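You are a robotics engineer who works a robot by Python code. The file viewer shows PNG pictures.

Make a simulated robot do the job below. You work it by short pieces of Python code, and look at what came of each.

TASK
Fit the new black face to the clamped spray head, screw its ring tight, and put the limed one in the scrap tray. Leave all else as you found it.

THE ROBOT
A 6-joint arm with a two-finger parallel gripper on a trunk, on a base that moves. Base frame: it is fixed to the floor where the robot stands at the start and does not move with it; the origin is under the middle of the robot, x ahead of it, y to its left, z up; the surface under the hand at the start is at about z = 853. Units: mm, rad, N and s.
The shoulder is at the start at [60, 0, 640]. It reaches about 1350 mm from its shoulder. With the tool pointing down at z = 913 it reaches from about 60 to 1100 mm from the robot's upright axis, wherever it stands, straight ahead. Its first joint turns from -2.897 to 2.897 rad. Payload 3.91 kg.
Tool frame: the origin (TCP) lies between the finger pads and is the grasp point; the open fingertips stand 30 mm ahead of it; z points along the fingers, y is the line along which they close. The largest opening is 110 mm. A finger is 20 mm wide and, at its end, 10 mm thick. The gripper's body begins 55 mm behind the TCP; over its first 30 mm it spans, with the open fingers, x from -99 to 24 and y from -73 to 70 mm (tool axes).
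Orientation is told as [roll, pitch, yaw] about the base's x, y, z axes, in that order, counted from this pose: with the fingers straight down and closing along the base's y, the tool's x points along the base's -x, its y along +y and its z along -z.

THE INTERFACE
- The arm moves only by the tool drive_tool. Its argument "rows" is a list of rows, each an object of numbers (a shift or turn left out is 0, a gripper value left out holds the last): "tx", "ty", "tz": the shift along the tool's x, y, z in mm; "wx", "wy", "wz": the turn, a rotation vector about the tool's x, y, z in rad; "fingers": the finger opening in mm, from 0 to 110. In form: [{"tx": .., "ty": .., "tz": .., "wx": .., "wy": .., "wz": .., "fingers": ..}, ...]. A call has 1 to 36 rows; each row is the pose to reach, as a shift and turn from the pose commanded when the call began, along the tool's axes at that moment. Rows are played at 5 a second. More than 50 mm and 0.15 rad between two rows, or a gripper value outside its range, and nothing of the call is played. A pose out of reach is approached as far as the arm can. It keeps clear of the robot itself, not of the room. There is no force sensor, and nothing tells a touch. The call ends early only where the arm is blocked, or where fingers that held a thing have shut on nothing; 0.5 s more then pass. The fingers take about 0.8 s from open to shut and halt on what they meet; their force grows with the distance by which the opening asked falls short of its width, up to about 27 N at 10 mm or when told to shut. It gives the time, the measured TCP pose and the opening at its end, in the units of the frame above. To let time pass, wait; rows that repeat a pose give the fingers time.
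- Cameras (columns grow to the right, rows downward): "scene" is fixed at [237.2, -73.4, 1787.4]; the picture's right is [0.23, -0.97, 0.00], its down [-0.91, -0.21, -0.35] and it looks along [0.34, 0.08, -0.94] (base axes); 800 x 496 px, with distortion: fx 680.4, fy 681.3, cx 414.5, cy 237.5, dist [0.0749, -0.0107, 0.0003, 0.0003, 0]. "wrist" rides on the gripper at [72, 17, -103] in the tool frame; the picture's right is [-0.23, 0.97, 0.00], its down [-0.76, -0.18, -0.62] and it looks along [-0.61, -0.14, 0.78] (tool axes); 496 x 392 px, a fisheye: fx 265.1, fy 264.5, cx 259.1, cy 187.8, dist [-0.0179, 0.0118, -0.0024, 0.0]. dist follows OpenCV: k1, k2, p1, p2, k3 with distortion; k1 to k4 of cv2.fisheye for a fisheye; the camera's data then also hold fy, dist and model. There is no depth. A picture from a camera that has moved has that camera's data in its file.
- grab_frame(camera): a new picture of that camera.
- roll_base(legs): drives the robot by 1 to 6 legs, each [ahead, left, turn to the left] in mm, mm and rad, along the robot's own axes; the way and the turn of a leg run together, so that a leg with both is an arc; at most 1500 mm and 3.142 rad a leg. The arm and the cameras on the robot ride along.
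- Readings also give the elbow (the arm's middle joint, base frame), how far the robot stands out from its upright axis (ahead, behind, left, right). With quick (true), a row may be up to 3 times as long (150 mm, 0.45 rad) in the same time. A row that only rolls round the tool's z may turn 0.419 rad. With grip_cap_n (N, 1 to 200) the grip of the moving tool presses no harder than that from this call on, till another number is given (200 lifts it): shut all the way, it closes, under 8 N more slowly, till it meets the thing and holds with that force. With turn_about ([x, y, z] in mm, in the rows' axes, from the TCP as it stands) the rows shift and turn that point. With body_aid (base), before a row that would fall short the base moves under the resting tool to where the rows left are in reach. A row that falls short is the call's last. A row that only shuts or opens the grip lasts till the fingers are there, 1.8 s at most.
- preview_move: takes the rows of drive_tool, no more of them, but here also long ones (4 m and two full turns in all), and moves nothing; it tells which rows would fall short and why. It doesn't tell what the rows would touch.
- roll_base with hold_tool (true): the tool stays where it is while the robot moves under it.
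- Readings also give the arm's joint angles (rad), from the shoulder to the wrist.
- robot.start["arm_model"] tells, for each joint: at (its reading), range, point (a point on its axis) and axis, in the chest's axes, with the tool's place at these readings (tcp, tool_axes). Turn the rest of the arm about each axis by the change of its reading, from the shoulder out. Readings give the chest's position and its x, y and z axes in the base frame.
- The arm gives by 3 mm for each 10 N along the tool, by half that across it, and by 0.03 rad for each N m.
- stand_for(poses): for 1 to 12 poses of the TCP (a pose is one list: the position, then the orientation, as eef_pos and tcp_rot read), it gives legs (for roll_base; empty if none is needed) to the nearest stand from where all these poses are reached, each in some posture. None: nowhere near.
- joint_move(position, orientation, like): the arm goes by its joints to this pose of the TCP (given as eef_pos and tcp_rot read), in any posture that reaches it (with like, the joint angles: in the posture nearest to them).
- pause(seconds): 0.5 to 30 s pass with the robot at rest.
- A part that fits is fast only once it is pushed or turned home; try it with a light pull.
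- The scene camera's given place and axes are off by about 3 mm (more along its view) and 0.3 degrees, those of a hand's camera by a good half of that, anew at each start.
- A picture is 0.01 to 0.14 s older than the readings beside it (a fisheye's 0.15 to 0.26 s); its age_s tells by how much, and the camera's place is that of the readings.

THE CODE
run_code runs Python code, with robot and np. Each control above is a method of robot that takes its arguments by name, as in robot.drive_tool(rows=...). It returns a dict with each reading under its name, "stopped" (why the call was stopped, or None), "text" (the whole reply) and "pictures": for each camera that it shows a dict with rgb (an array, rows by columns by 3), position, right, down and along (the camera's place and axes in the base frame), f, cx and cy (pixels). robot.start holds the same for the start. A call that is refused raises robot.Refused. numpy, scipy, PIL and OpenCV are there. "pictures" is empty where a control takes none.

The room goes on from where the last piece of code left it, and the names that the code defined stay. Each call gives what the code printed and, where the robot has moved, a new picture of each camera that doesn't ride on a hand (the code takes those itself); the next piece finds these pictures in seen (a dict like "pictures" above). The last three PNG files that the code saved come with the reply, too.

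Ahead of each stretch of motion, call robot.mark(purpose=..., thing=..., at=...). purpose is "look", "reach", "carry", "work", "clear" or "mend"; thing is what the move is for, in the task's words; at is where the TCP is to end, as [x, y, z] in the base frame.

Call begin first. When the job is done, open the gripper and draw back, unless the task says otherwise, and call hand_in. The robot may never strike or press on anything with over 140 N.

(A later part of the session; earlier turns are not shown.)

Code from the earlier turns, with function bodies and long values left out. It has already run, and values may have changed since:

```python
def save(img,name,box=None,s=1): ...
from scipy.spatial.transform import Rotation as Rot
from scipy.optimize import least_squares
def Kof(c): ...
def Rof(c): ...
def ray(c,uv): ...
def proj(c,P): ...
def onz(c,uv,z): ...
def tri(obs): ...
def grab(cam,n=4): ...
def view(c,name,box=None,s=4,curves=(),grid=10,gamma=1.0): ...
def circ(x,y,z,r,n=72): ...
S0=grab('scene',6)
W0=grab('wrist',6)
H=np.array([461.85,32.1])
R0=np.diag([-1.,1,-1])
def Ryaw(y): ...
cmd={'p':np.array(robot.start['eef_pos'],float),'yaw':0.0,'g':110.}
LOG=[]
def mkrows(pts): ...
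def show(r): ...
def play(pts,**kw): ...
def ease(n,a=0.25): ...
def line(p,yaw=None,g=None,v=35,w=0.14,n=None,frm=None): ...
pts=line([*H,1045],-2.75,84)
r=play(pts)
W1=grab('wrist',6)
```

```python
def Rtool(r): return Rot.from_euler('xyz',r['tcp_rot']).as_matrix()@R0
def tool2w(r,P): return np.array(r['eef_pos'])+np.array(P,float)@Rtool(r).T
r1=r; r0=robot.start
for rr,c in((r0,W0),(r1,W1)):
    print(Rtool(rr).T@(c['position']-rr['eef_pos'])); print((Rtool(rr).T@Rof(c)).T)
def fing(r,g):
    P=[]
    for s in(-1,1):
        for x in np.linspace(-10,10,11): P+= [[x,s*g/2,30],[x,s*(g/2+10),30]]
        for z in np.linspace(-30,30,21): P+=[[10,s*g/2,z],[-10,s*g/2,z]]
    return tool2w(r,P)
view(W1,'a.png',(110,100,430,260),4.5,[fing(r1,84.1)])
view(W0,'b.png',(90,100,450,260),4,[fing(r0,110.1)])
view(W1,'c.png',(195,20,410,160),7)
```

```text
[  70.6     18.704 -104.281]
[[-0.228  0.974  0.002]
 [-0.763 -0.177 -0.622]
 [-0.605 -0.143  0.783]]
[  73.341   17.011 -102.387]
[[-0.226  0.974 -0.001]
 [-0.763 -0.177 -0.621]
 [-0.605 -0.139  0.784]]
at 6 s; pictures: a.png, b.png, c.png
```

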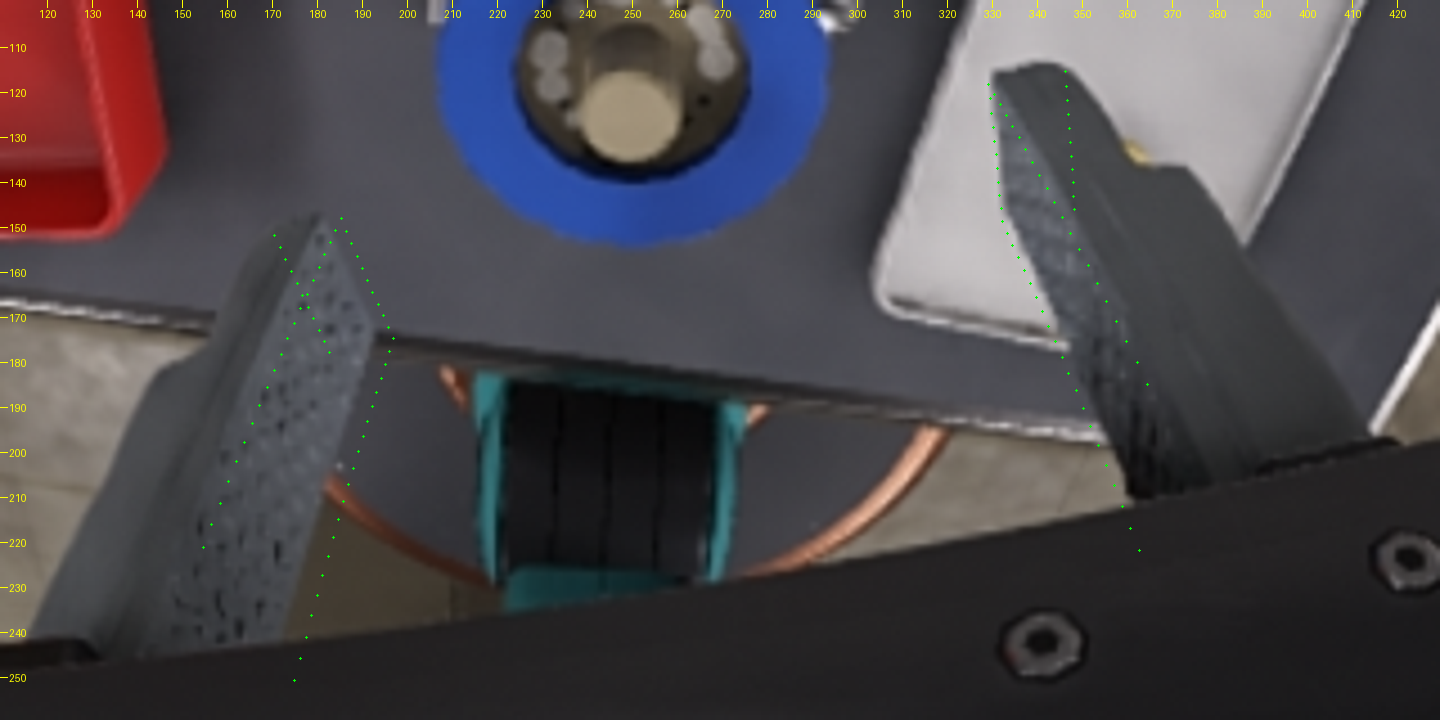

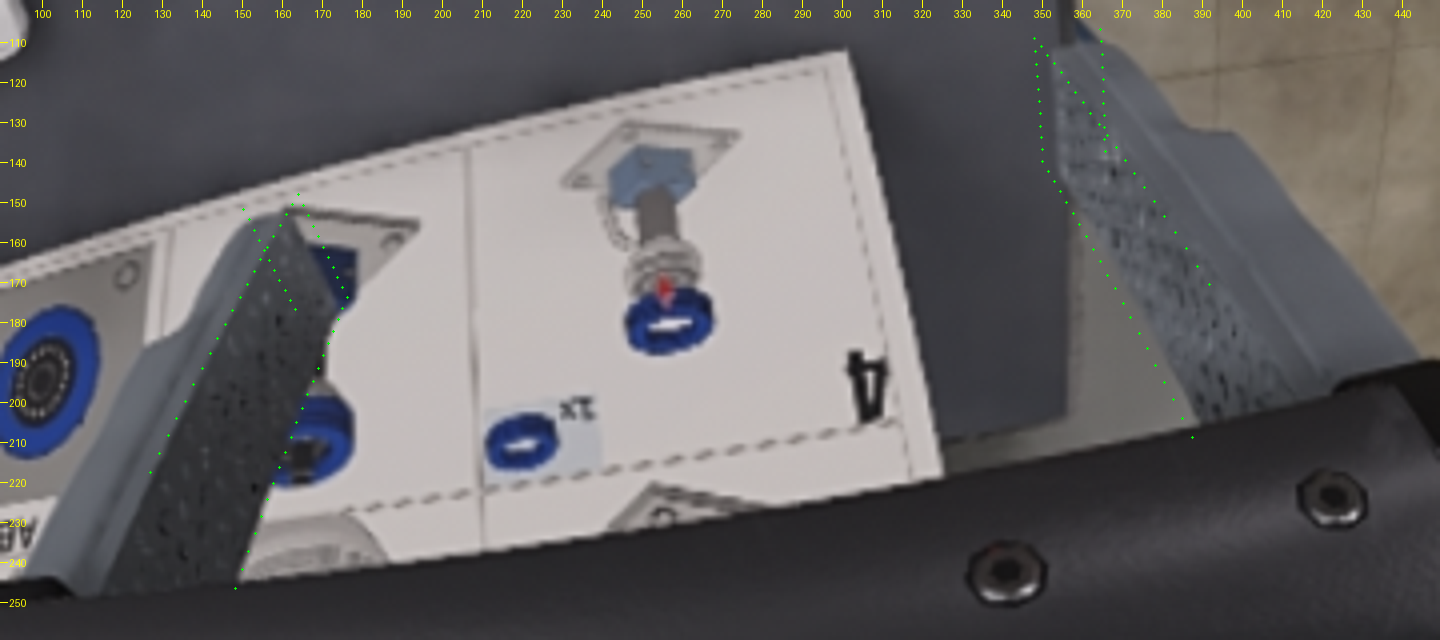

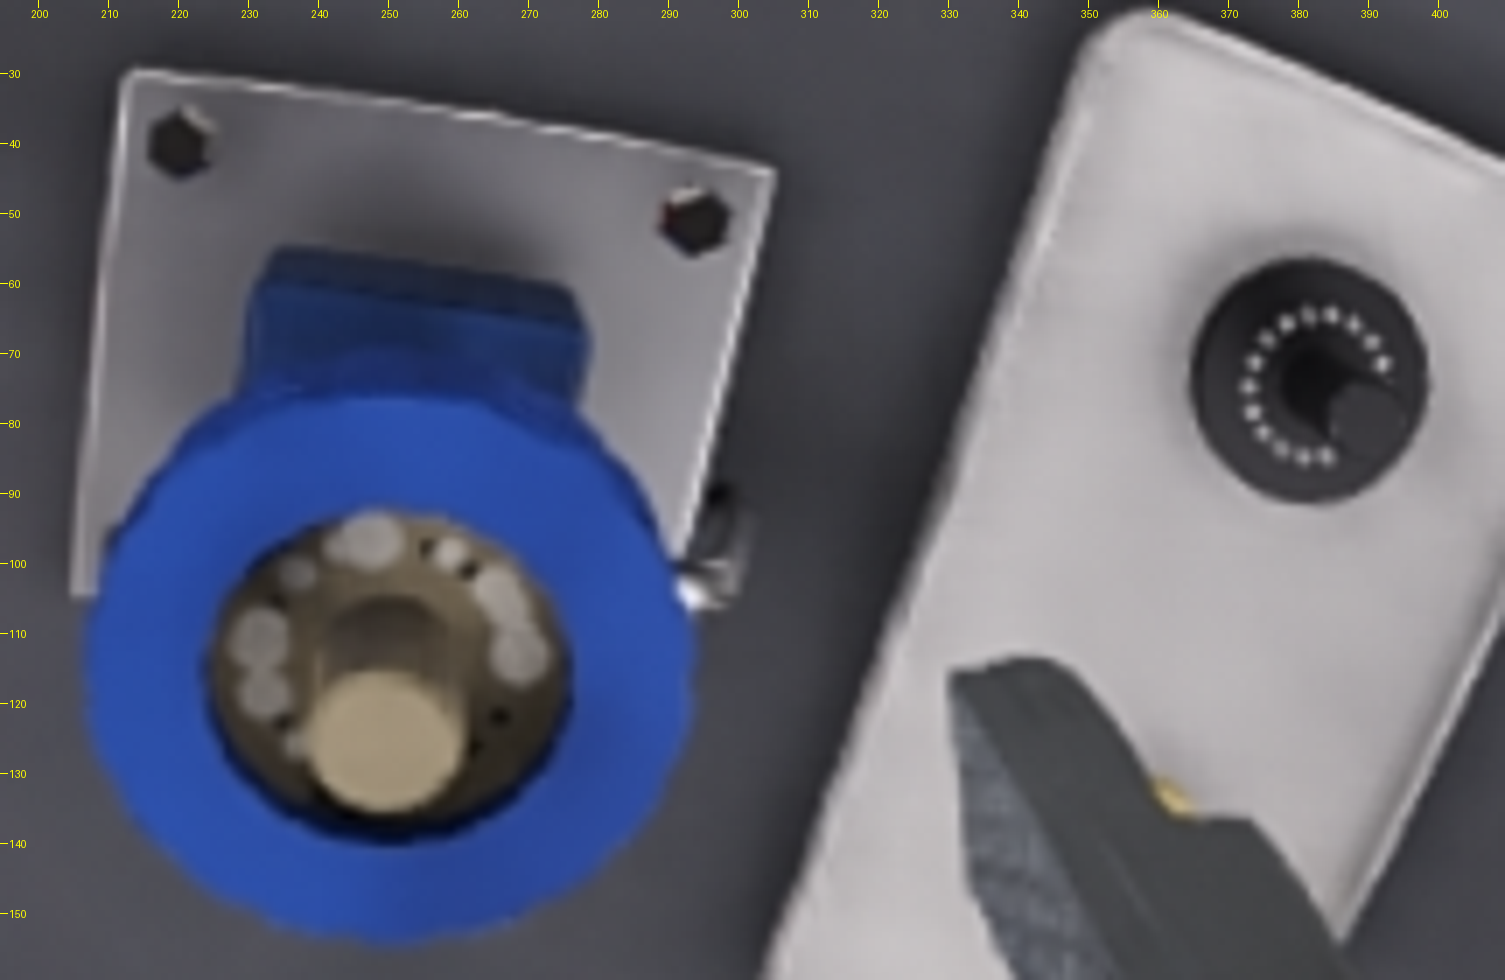

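```python
OBS={'knob':{'S':(371.9,279.0),'W0':(64.2,60.3),'W1':(249.5,125.5)},
'ring':{'S':(372.3,281.8),'W0':(72.0,57.0),'W1':(250,116.5)},
'b1':{'S':(409.9,288.8),'W0':(109.2,69),'W1':(294,52)},
'b2':{'S':(398.6,335.5),'W0':(94.2,28)},'b3':{'S':(343.8,323.6),'W0':(139.2,5)},
'b4':{'W0':(154.3,49.3),'W1':(220,40.8)},
'c1':{'S':(419.3,285.3),'W0':(108.2,77.6),'W1':(305.2,43.8)},
'c4':{'W0':(165,53),'W1':(212,29.3)},
'c3':{'S':(335.5,330),'W1':(204.7,104.7)},
'blk':{'S':(485.6,301.4),'W0':(55.3,99.2),'W1':(389.7,79.5)},
'blkbase':{'S':(484.4,305.1),'W0':(62.2,95.3),'W1':(382.6,74.7)},
'lime1':{'S':(378.4,274.5),'W0':(76.3,67.6),'W1':(258.8,98.5)},
'yel':{'S':(467.6,373.4),'W0':(34.5,44.3)}}
CAM={'S':S0,'W0':W0,'W1':W1}
for k,o in OBS.items():
    if 'W0' in o and 'W1' in o: print(k,*tri([(CAM[c],o[c]) for c in('W0','W1')]))
def adj(c,dp,dr,fs=1,local=True):
    c=dict(c);R=Rof(c)
    c['position']=c['position']+(R@dp if local else dp)
    R=R@Rot.from_rotvec(dr).as_matrix()
    c['right'],c['down'],c['along']=R.T; c['f']=c['f']*fs;c['fy']=c['fy']*fs
    return c
def bundle(OBS,CAM,sf=0.003,sp=0.7,sr=0.002):
    ks=list(OBS); ws=[c for c in CAM if c!='S']
    P0=np.array([tri([(CAM[c],u) for c,u in OBS[k].items()])[0] for k in ks])
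    sig=np.r_[[3,3,5],[.005]*3,.003,[1.8,1.8,2.5],[.003]*3,sf,([sp]*3+[sr]*3)*len(ws)]
    n=len(sig)
    def cams(x):
        x=x[:n]*sig
        C={'S':adj(CAM['S'],x[:3],x[3:6],1+x[6])}
        for i,w in enumerate(ws): C[w]=adj(CAM[w],x[7:10]+x[14+6*i:17+6*i],x[10:13]+x[17+6*i:20+6*i],1+x[13])
        return C
    def f(x):
        C=cams(x);P=x[n:].reshape(-1,3);e=[x[:n]]
        for k,p in zip(ks,P):
            for c,u in OBS[k].items(): e.append((proj(C[c],p)[0]-u)/0.35)
        return np.concatenate(e)
    s=least_squares(f,np.r_[np.zeros(n),P0.ravel()])
    print('cost',s.cost,'par',s.x[:n]*sig)
    sd=np.sqrt(np.diag(np.linalg.inv(s.jac.T@s.jac)))[n:].reshape(-1,3)
    for k,p,d in zip(ks,s.x[n:].reshape(-1,3),sd): print(k,p,d)
    return cams(s.x),s.x[:n]*sig
C,x=bundle(OBS,CAM)
C2,x2=bundle(OBS,CAM,sf=0.03)
```

```text
knob [463.654  38.502 998.795] [0.8627164244836855, 0.8627164244836388]
ring [463.895  38.535 985.442] [1.101324614856401, 1.1013246148565745]
b1 [496.723   0.95  870.296] [1.3387127798685021, 1.3387127798685015]
b4 [496.912  77.669 870.93 ] [1.2748976199739985, 1.2748976199739723]
c1 [507.939  -9.286 866.09 ] [1.0644552923175936, 1.0644552923173818]
c4 [507.713  88.11  865.475] [1.5512026990345298, 1.5512026990345058]
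blk [ 497.378 -103.448  890.307] [1.5874619556030225, 1.58746195560314]
blkbase [ 497.981 -102.229  873.205] [1.339624834717084, 1.3396248347170654]
lime1 [475.975  34.575 980.657] [1.0632615484619774, 1.0632615484619725]
cost 8.219239429486551 par [-0.727 -2.234  0.701  0.002 -0.005  0.002  0.     1.134 -0.18   0.214 -0.002  0.001  0.001  0.     0.05  -0.004 -0.117 -0.001 -0.     0.     0.122
 -0.024  0.134 -0.     0.001 -0.   ]
knob [463.168  37.069 995.803] [0.734 0.961 2.885]
ring [463.559  37.224 982.368] [0.738 0.965 2.969]
b1 [497.155  -0.87  866.313] [0.818 1.278 3.885]
b2 [429.582  -0.415 864.571] [0.999 1.323 3.909]
b3 [429.366  76.815 865.022] [0.944 0.946 3.973]
b4 [497.035  76.66  865.636] [0.763 0.858 3.796]
c1 [507.963 -12.116 859.505] [0.847 1.363 3.964]
c4 [508.072  87.27  860.01 ] [0.771 0.827 3.832]
c3 [419.048  86.785 859.83 ] [1.029 0.934 3.948]
blk [ 497.77  -106.944  885.893] [0.966 2.003 3.706]
blkbase [ 498.009 -107.035  866.66 ] [0.982 2.025 3.872]
lime1 [475.761  33.094 977.347] [0.709 0.991 3.018]
yel [ 397.933 -102.47   884.327] [1.236 1.949 3.81 ]
cost 8.176002562083143 par [-0.671 -2.179  0.851  0.002 -0.005  0.002  0.     1.197 -0.22   0.091 -0.002  0.001  0.001  0.002  0.055 -0.005 -0.125 -0.001 -0.     0.001  0.126
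 -0.028  0.132 -0.     0.001 -0.   ]
knob [463.16   37.025 995.549] [0.734 0.973 3.013]
ring [463.554  37.182 982.105] [0.738 0.976 3.102]
b1 [497.166  -0.907 865.995] [0.819 1.285 4.035]
b2 [429.596  -0.46  864.232] [1.001 1.332 4.078]
b3 [429.367  76.78  864.699] [0.945 0.954 4.126]
b4 [497.038  76.646 865.372] [0.763 0.859 3.902]
c1 [507.976 -12.153 859.184] [0.848 1.369 4.115]
c4 [508.073  87.257 859.754] [0.771 0.829 3.931]
c3 [419.039  86.755 859.545] [1.03  0.94  4.068]
blk [ 497.787 -106.994  885.565] [0.968 2.011 3.873]
blkbase [ 498.026 -107.083  866.322] [0.984 2.032 4.042]
lime1 [475.763  33.05  977.074] [0.709 1.003 3.159]
yel [ 397.969 -102.537  883.934] [1.243 1.963 4.041]
at 6 s; pictures: none, as the robot has not moved
```

```python
cmd['p']=cmd['p']+np.array([1.0,1.4,1.3])
MP=np.array([72,17,-103.]); MR=R0.T@Rof(W0)
def camtcp(c):
    Rt=Rof(c)@MR.T; return c['position']-Rt@MP, Rot.from_matrix(Rt@R0.T).as_euler('xyz')
print(camtcp(W1))
H=np.array([463.4,37.1])
r2=play(line([*H,998],v=14))
W2=grab('wrist',6); print(camtcp(W2))
XW=x.copy()
def wc(c): return adj(c,XW[7:10],XW[10:13],1+XW[13])
view(wc(W2),'a.png',(140,50,380,230),5,[circ(*H,982.3,29.5),circ(*H,982.3,17.6),circ(*H,965.3,29.5),circ(*H,995.8,7)])
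```

```text
(array([ 461.772,   32.542, 1046.733]), array([ 0.004, -0.003, -2.749]))
t 8.0 pos [460.8, 35.2, 999.0] rot [0.002, -0.003, -2.751] grip 84.1 q [-0.091, -0.33, 0.0, 2.004, -0.003, 1.466, 2.84] stop None | cmd [463.4  37.1 998. ] -2.75 err [-2.6 -1.9  1. ]
(array([462.405,  35.228, 999.435]), array([ 0.004, -0.003, -2.746]))
at 8 s; pictures: scene, a.png
```

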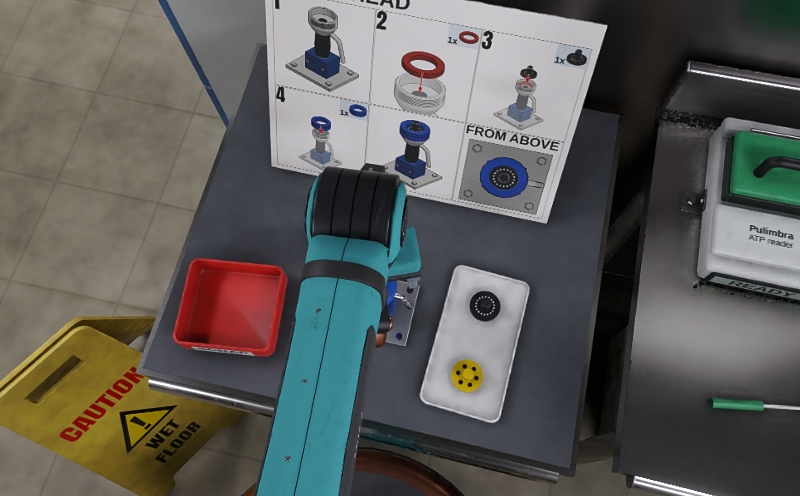

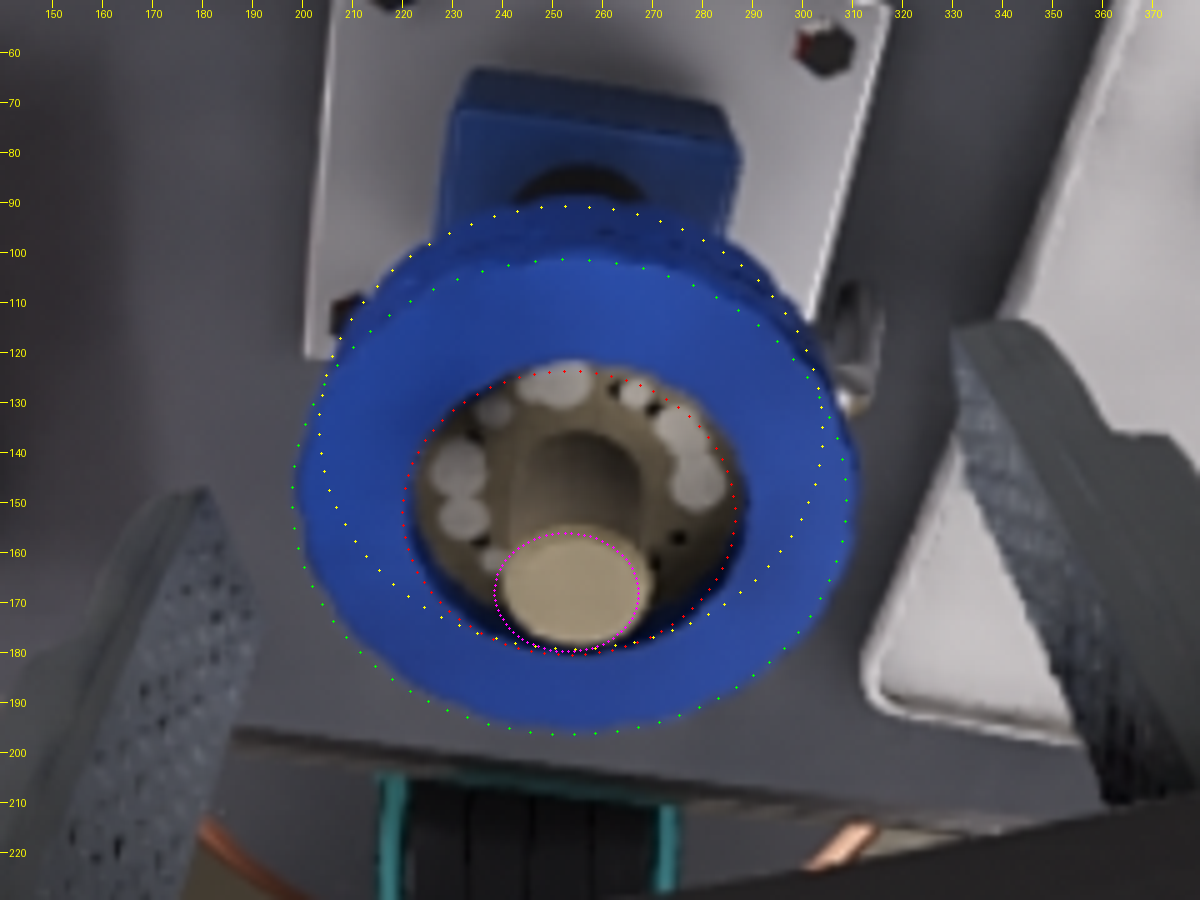

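```python
view(W2,'a.png',(130,135,210,255),9,gamma=0.7)
view(W2,'b.png',(315,105,395,220),9,gamma=0.8)
view(W2,'c.png',(190,20,430,140),6)
```

```text
at 8 s; pictures: a.png, b.png, c.png
```

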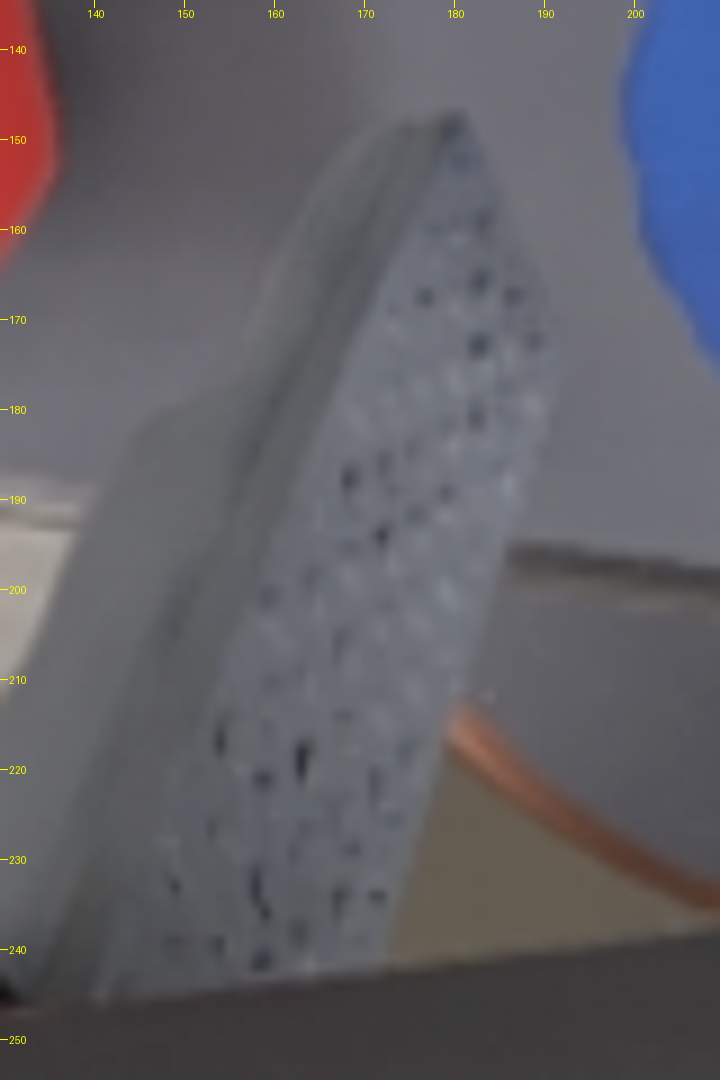

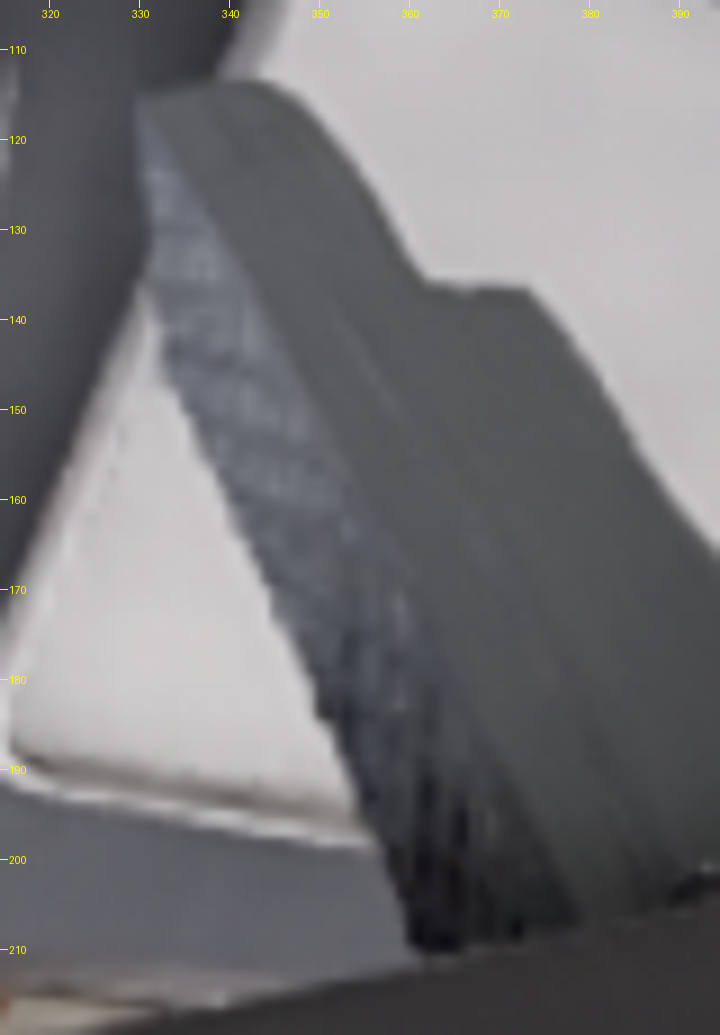

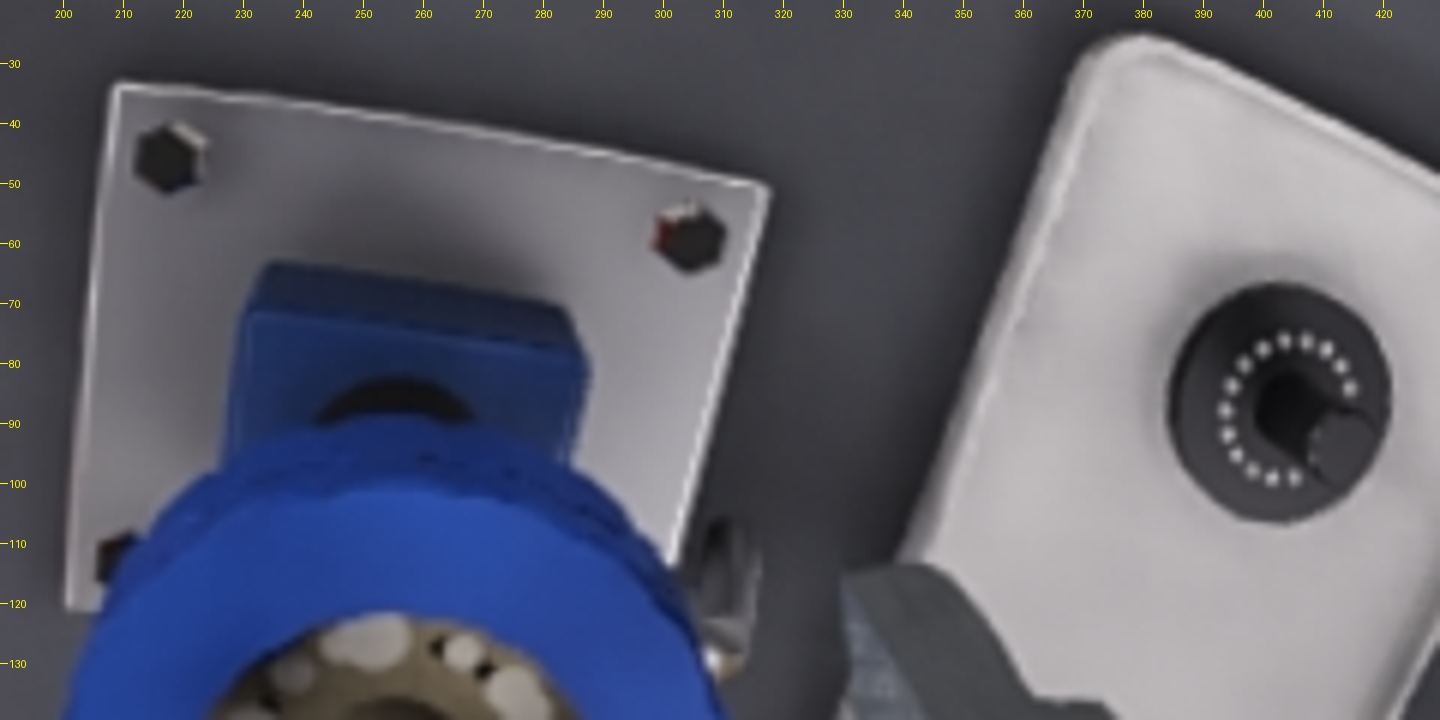

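```python
TC0=dict(W0); TC0['position']=MP.copy(); TC0['right'],TC0['down'],TC0['along']=MR.T
tips=[(84.1,1,-1,(180.7,146.7)),(84.1,-1,-1,(192.3,173.5)),(84.1,1,1,(329.8,115.3)),(84.1,-1,1,(332.4,145.5)),(110.1,1,-1,(161,151.5)),(110.1,1,1,(353,113))]
edges=[(84.1,-1,-1,(185.6,196)),(84.1,-1,-1,(179,217)),(84.1,-1,-1,(172.3,241.5)),(84.1,1,-1,(166,180)),(84.1,1,-1,(156,203)),(84.1,-1,1,(340,161)),(84.1,-1,1,(353.2,191)),(84.1,-1,1,(360,209)),(84.1,1,1,(340,133)),(84.1,1,1,(378.5,206))]
def ffit(x,out=False):
    sig=np.array([1.8,1.8,2.5,.003,.003,.003,1.5,.5,.5]); y=x*sig
    c=adj(TC0,y[:3],y[3:6]); e=[x]
    for g,sx,sy,uv in tips: e.append((proj(c,[sx*(10+y[7]),sy*(g/2+y[6]),30+y[8]])[0]-uv)/.7)
    for g,sx,sy,uv in edges:
        P=np.array([[sx*(10+y[7]),sy*(g/2+y[6]),z] for z in(30,-30)])-c['position']; n=np.cross(*P);n/=np.linalg.norm(n)
        e.append([ray(c,uv)[0]@n*265/.7])
    return (c,y) if out else np.concatenate(e)
s=least_squares(ffit,np.zeros(9)); TC,y=ffit(s.x,True); print(y,s.cost,s.fun,TC['position'])
print('knob in tool', onz(TC,[(255,166.3)],3.6), 'ring', onz(TC,[(255,121.7),(255,180),(221.5,151),(289,151),(255,100),(255,195.5),(199,148),(311,148)],17))
OBS['knob']['W2']=(255,166.6);OBS['ring']['W2']=(255.2,152.0);OBS['b1']['W2']=(305.3,59.8);OBS['b4']['W2']=(217,46.3);OBS['c1']['W2']=(318,50.6);OBS['c4']['W2']=(208.1,33);OBS['c3']['W2']=(200.4,121);OBS['blk']['W2']=(413.2,94.2);OBS['blkbase']['W2']=(404.3,87.6)
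CAM['W2']=W2
C,x=bundle(OBS,CAM)
```

```text
[ 0.809 -0.802  2.217 -0.001  0.003  0.001  0.877 -0.192 -0.108] 5.919673590245529 [ 0.45  -0.445  0.887 -0.242  0.994  0.257  0.585 -0.383 -0.216  0.457  0.314  0.77   0.013  0.187  0.385  0.83   0.84   1.367  0.611 -0.767 -1.424
 -0.205 -0.134 -0.829 -0.456 -0.394 -0.172 -0.279  0.528  0.16  -0.38 ] [  71.085   17.615 -100.764]
knob in tool [[3.368 0.068 3.6  ]] ring [[ 20.058   3.944  17.   ]
 [-14.235  -4.346  17.   ]
 [  8.03  -16.796  17.   ]
 [  0.02   17.161  17.   ]
 [ 31.009   6.575  17.   ]
 [-25.186  -7.008  17.   ]
 [ 12.712 -27.743  17.   ]
 [ -0.617  28.711  17.   ]]
cost 11.536898044178 par [-1.059 -2.362  0.187  0.002 -0.004  0.002 -0.     0.764 -0.136  0.472 -0.002  0.002  0.001  0.001  0.015  0.02  -0.121 -0.001  0.     0.     0.567
 -0.372 -0.06   0.001  0.001 -0.001 -0.466  0.331  0.219 -0.001 -0.     0.001]
knob [463.513  36.848 995.423] [0.655 0.819 2.561]
ring [463.864  36.939 982.089] [0.657 0.82  2.625]
b1 [497.76   -1.443 865.269] [0.716 1.079 3.355]
b2 [429.965  -0.802 863.749] [0.902 1.15  3.407]
b3 [429.736  76.524 864.33 ] [0.841 0.838 3.446]
b4 [497.521  76.559 865.319] [0.649 0.713 3.24 ]
c1 [508.411 -12.496 858.723] [0.739 1.152 3.423]
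c4 [508.426  86.956 859.264] [0.653 0.693 3.265]
c3 [419.342  86.428 859.605] [0.915 0.78  3.38 ]
blk [ 498.305 -107.535  884.756] [0.878 1.73  3.204]
blkbase [ 498.53  -107.636  865.589] [0.89  1.747 3.337]
lime1 [476.109  32.853 976.963] [0.635 0.852 2.685]
yel [ 398.281 -103.008  883.368] [1.129 1.692 3.361]
at 8 s; pictures: none, as the robot has not moved
```

```python
XW=x.copy()
G=cmd['p']+np.array([2.2,1.3,-1.5])
r3=play([(G,-2.75,72),(G,-2.75,0)])
W3=grab('wrist',6); print(camtcp(W3))
def tc(c):
    d=dict(TC); d['rgb']=c['rgb']; return d
view(tc(W3),'a.png',(140,50,380,230),5,[circ(0,0,17,29.5),circ(0,0,17,17.6),circ(0,0,34,29.5),circ(0,0,3.6,7)])
```

```text
t 9.0 pos [463.0, 35.4, 998.8] rot [0.002, -0.003, -2.749] grip 58.5 q [-0.093, -0.326, 0.0, 2.004, -0.003, 1.464, 2.841] stop None | cmd [465.6  38.4 996.5] -2.75 err [-2.6 -3.   2.3]
(array([463.045,  38.127, 998.668]), array([ 0.002, -0.006, -2.748]))
at 9 s; pictures: scene, a.png
```

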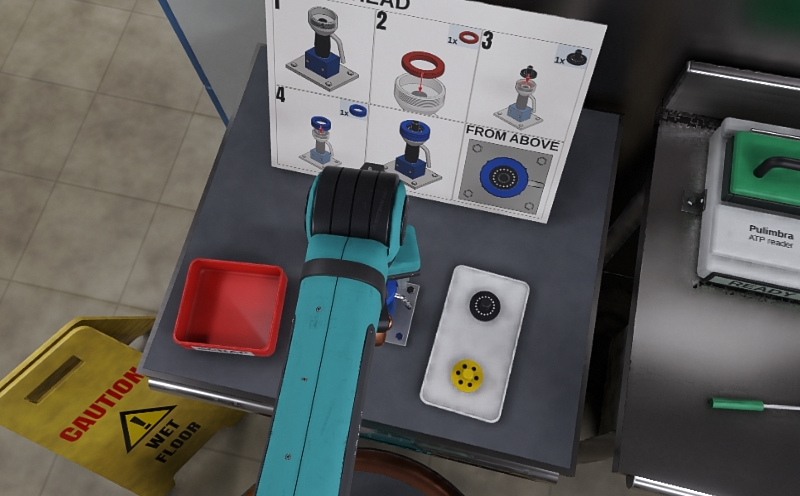

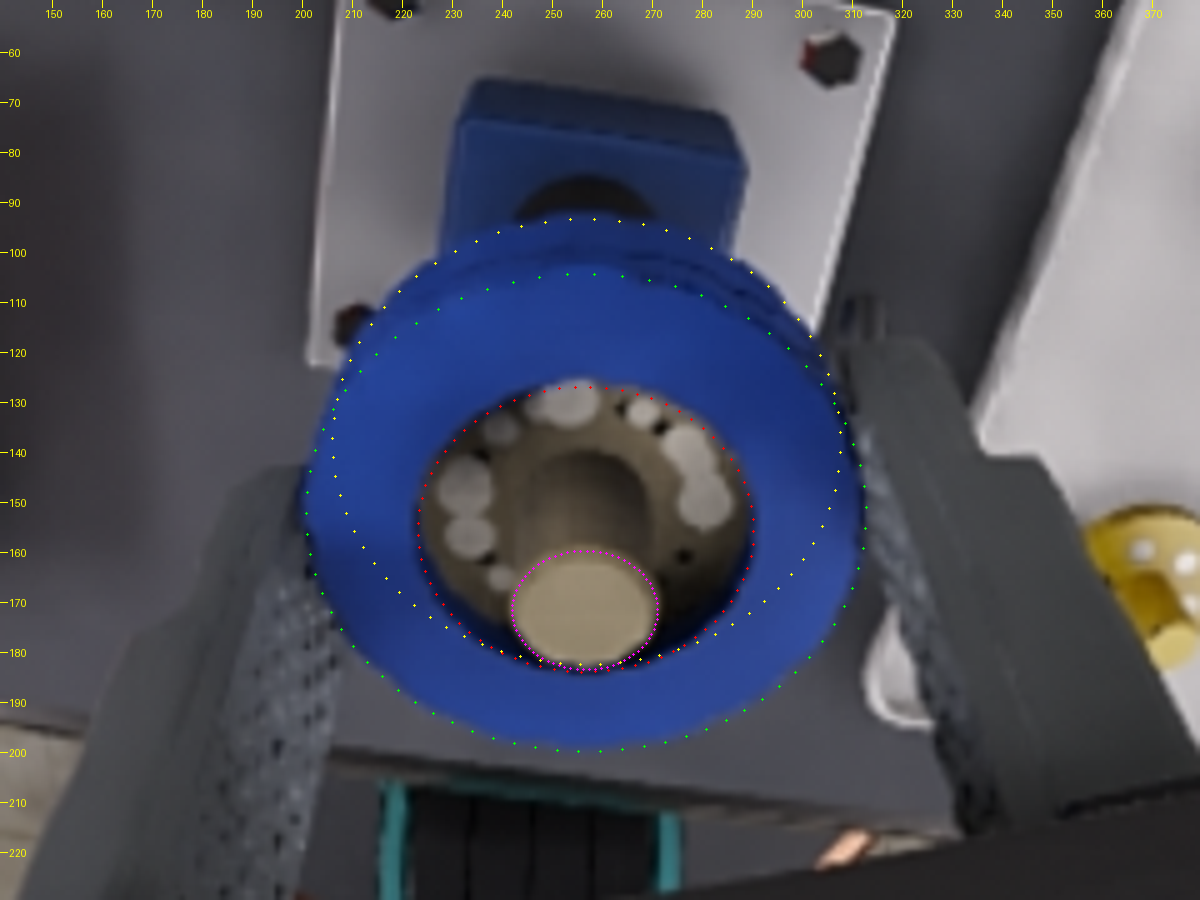

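```python
robot.mark(purpose='work',thing='ring of the spray head (unscrew)',at=[463.4,37,1002])
try:
    r4=play(line(G+[0,0,1.3],0.2,w=0.26))
except robot.Refused as e:
    print(e); r4=play(line(G+[0,0,1.3],0.2,w=0.145))
W4=grab('wrist',6); print(camtcp(W4))
REF=[circ(0,0,17,29.5),circ(0,0,17,17.6),circ(0,0,34,29.5),circ(0,0,3.6,7)]
view(tc(W4),'a.png',(140,50,380,230),5,REF)
```

```text
t 12.6 pos [464.1, 36.5, 998.5] rot [0.003, -0.003, 0.198] grip 58.5 q [-0.089, -0.326, 0.0, 2.002, 0.002, 1.463, -0.11] stop None | cmd [465.6  38.4 997.8] 0.2 err [-1.5 -1.9  0.7]
(array([463.888,  36.633, 999.986]), array([ 0.003, -0.006,  0.2  ]))
at 13 s; pictures: scene, a.png
```

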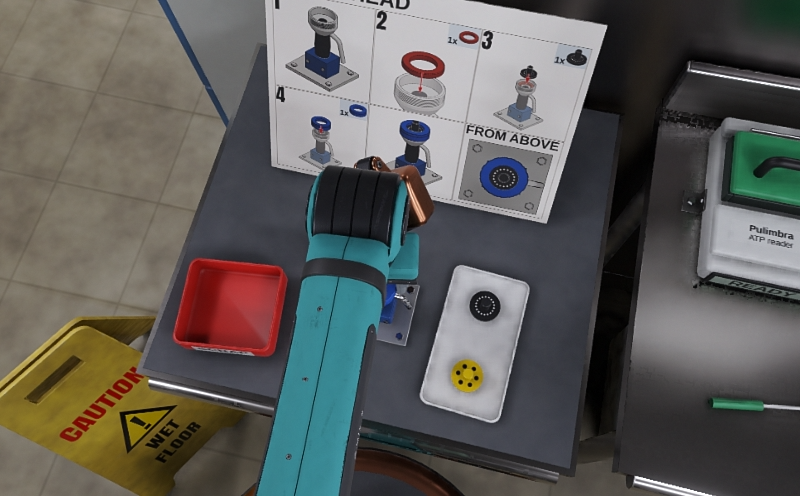

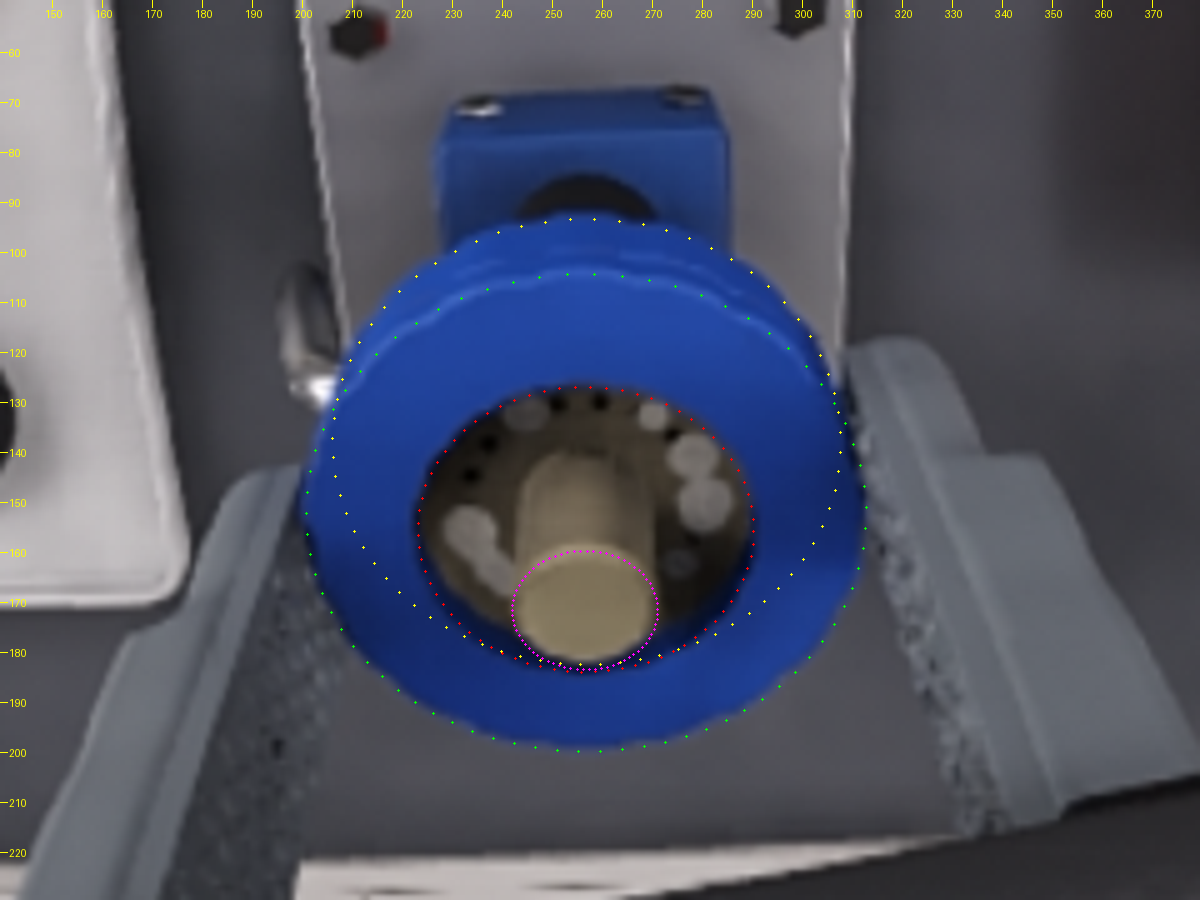

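```python
from scipy.ndimage import map_coordinates
def edgepts(c,x,y,z,r,dr=1.5,angs=None,wv=None):
    img=c['rgb'].astype(float); out=[]
    if angs is None: angs=np.arange(0,360,4)
    rs=np.linspace(r-dr,r+dr,41)
    for a in np.radians(angs):
        uv=proj(c,np.c_[x+rs*np.cos(a),y+rs*np.sin(a),np.full(41,z)])
        v=np.stack([map_coordinates(img[...,k],[uv[:,1],uv[:,0]],order=1) for k in range(3)],1)
        g=np.gradient(v,axis=0); g=np.linalg.norm(g,axis=1) if wv is None else np.maximum(g@np.array(wv),0)
        w=np.maximum(g-0.5*g.max(),0)+1e-9
        out.append([*((uv*w[:,None]).sum(0)/w.sum()),g.max()])
    return np.array(out)
def fitcirc(c,x,y,z,r,dr=1.5,angs=None,wv=None,it=3):
    for i in range(it):
        e=edgepts(c,x,y,z,r,dr,angs,wv); P=onz(c,e[:,:2],z)
        s=least_squares(lambda q:np.hypot(P[:,0]-q[0],P[:,1]-q[1])-q[2],[x,y,r],loss='soft_l1',f_scale=.1)
        x,y,r=s.x
    return np.array([x,y,r,np.median(abs(s.fun))])
def meas(W,kx=0.5):
    c=tc(W)
    print('ring in',fitcirc(c,0.5,0,17,17.6,angs=np.arange(-120,121,4),wv=[-1,0,1]),'knob',fitcirc(c,kx,0,3.6,7,1.2,angs=np.arange(90,300,4),wv=[-1,-1,0]))
r5=play(line(G+[0,0,2.8],3.0,w=0.26))
W5=grab('wrist',6); print(camtcp(W5))
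for W in(W3,W4,W5): meas(W)
view(tc(W5),'a.png',(140,50,380,230),5,REF)
```

```text
t 15.9 pos [462.1, 36.6, 1000.4] rot [0.002, -0.006, 3.001] grip 58.5 q [-0.093, -0.325, 0.0, 2.0, 0.0, 1.47, -2.909] stop None | cmd [465.6  38.4 999.3] 3.0 err [-3.5 -1.8  1.1]
(array([ 463.407,   36.467, 1000.048]), array([ 0.004, -0.008,  3.004]))
ring in [ 0.736  0.134 17.496  0.134] knob [0.653 0.076 7.144 0.077]
ring in [ 0.575  0.183 17.426  0.123] knob [0.684 0.088 6.736 0.08 ]
ring in [ 0.567  0.106 17.441  0.13 ] knob [0.956 0.227 6.72  0.162]
at 16 s; pictures: scene, a.png
```

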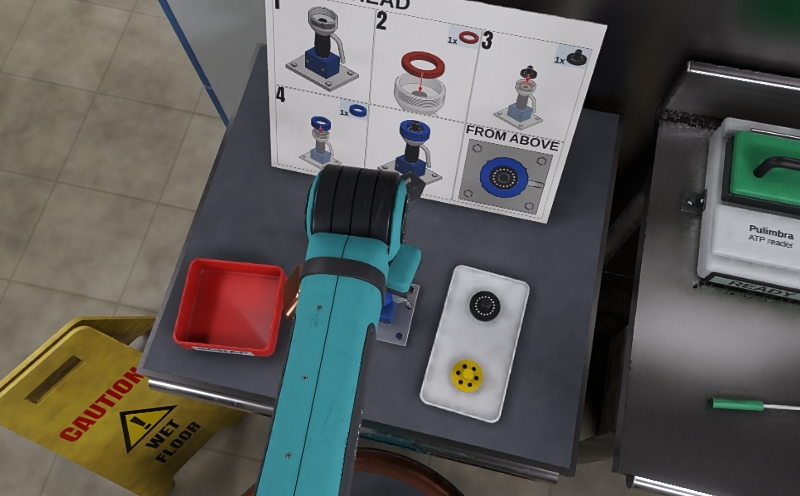

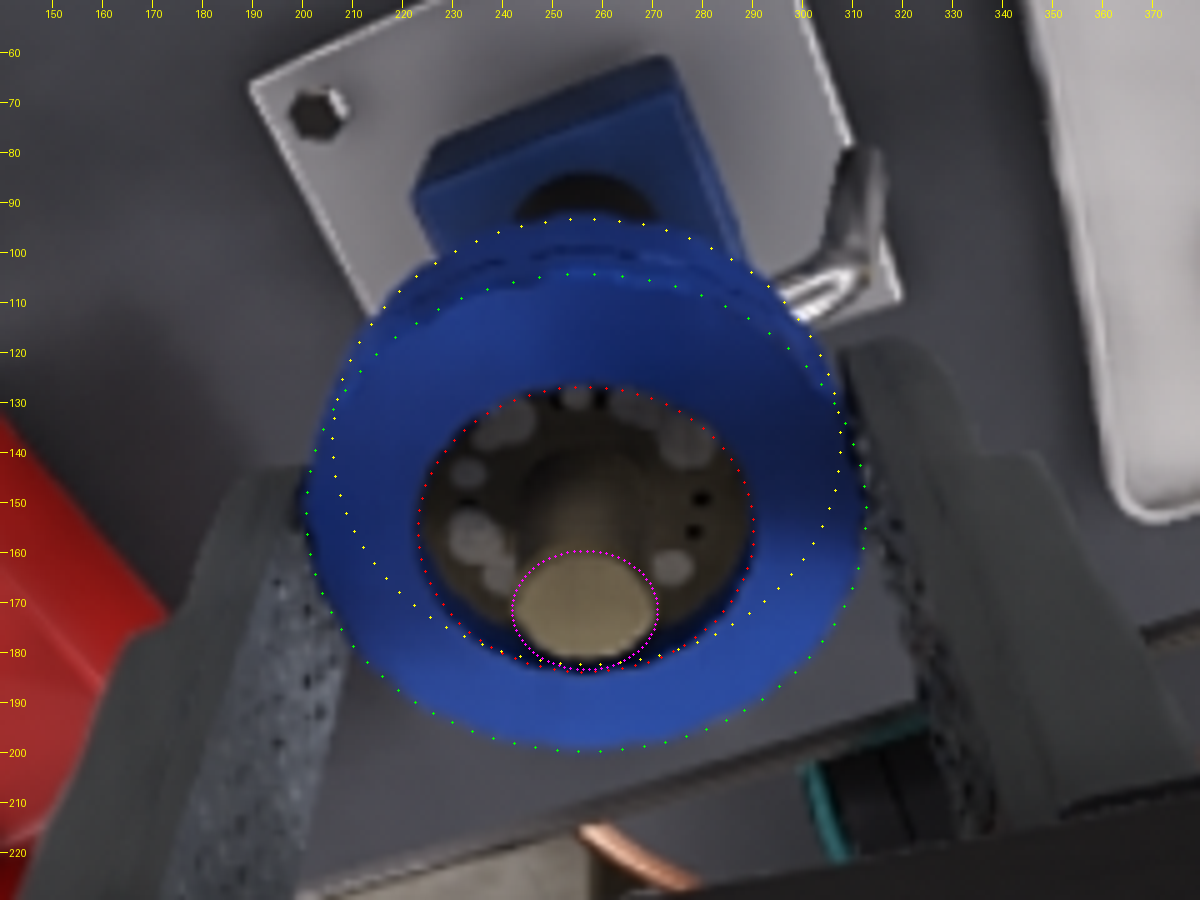

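```python
r6=play(line(G+[0,0,5.5],n=2))
W6=grab('wrist',6); print(camtcp(W6)); meas(W6,1.5)
view(tc(W6),'a.png',(140,50,380,230),5,REF)
```

```text
t 16.3 pos [462.2, 36.6, 1000.4] rot [0.002, -0.006, 3.001] grip 58.5 q [-0.093, -0.325, 0.0, 2.0, -0.002, 1.471, -2.911] stop None | cmd [ 465.6   38.4 1002. ] 3.0 err [-3.4 -1.8 -1.6]
(array([ 463.356,   36.499, 1000.04 ]), array([ 0.005, -0.009,  3.005]))
ring in [ 0.675  0.176 17.358  0.151] knob [1.175 0.345 6.905 0.102]
at 16 s; pictures: scene, a.png
```

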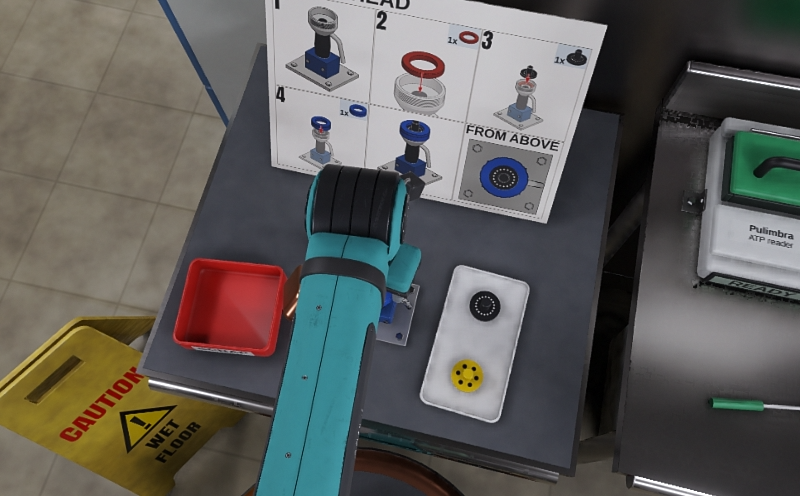

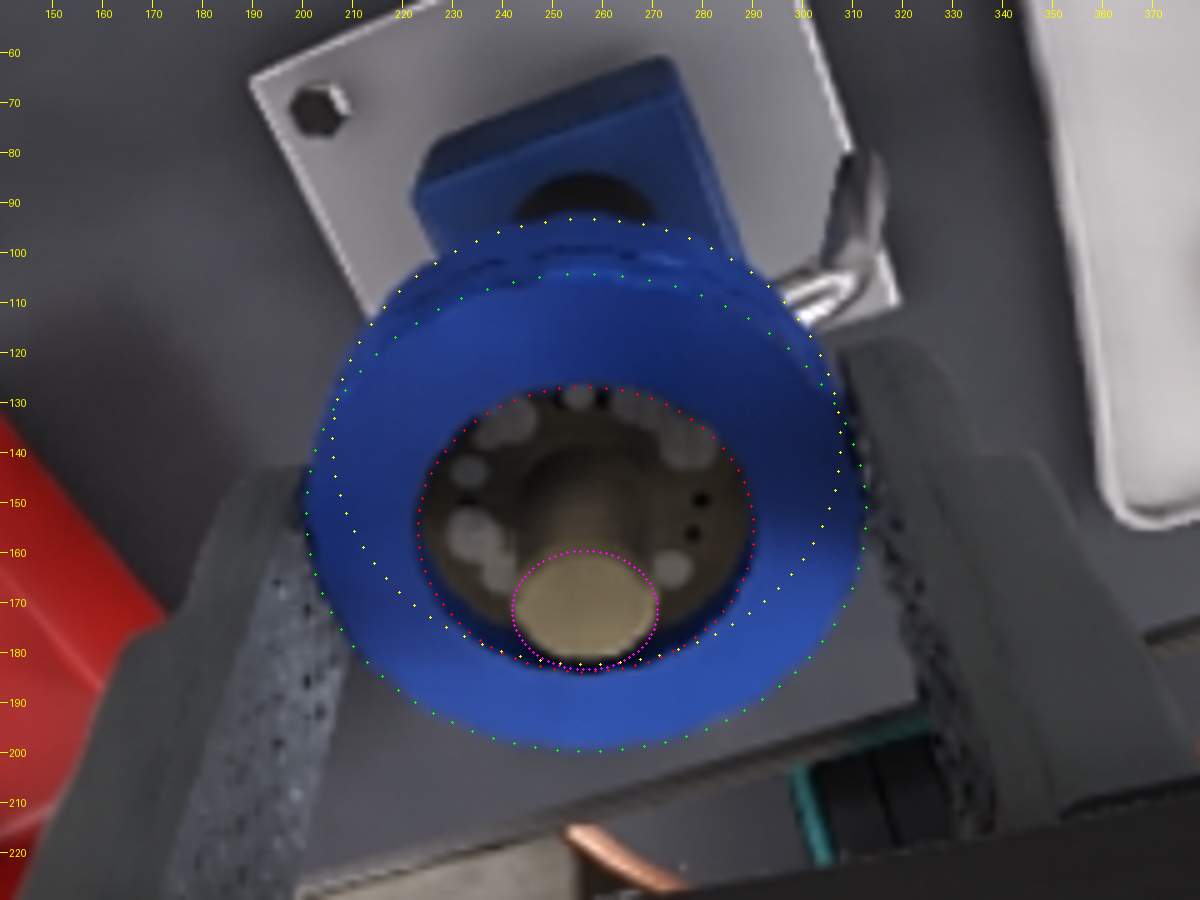

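```python
G=G+np.array([-0.3,-0.3,0])
P=G+[0,0,0.8]
robot.mark(purpose='work',thing='ring of the spray head (unscrew)',at=[463.4,37,1002])
pts=[(P,3.0,None),(P,3.0,74)]+line(P,-2.75,74,w=0.4,frm=(P,3.0,74))+[(P,-2.75,74),(P,-2.75,0)]
r7=play(pts)
W7=grab('wrist',6); print(camtcp(W7)); meas(W7,1.5)
r8=play(line(G+[0,0,5.0],0.2,w=0.3))
W8=grab('wrist',6); print(camtcp(W8)); meas(W8,1.5)
view(tc(W7),'a.png',(140,50,380,230),4,REF)
view(tc(W8),'b.png',(140,50,380,230),4,REF)
```

```text
t 22.2 pos [463.1, 36.3, 998.8] rot [0.003, -0.003, -2.75] grip 57.9 q [-0.094, -0.325, 0.0, 2.002, -0.005, 1.466, 2.843] stop None | cmd [465.3  38.1 997.3] -2.75 err [-2.2 -1.8  1.5]
(array([464.754,  36.976, 998.58 ]), array([ 0.004, -0.006, -2.748]))
ring in [-0.994 -0.046 17.734  0.125] knob [-0.3    0.154  7.022  0.041]
t 25.4 pos [463.1, 36.4, 999.3] rot [0.005, 0.004, 0.199] grip 57.9 q [-0.089, -0.326, 0.0, 2.0, 0.003, 1.468, -0.108] stop None | cmd [ 465.3   38.1 1001.5] 0.2 err [-2.2 -1.7 -2.2]
(array([463.281,  36.381, 998.984]), array([0.002, 0.001, 0.198]))
ring in [-0.789 -0.023 17.644  0.128] knob [ 0.221 -0.067  6.666  0.083]
at 25 s; pictures: scene, a.png, b.png
```

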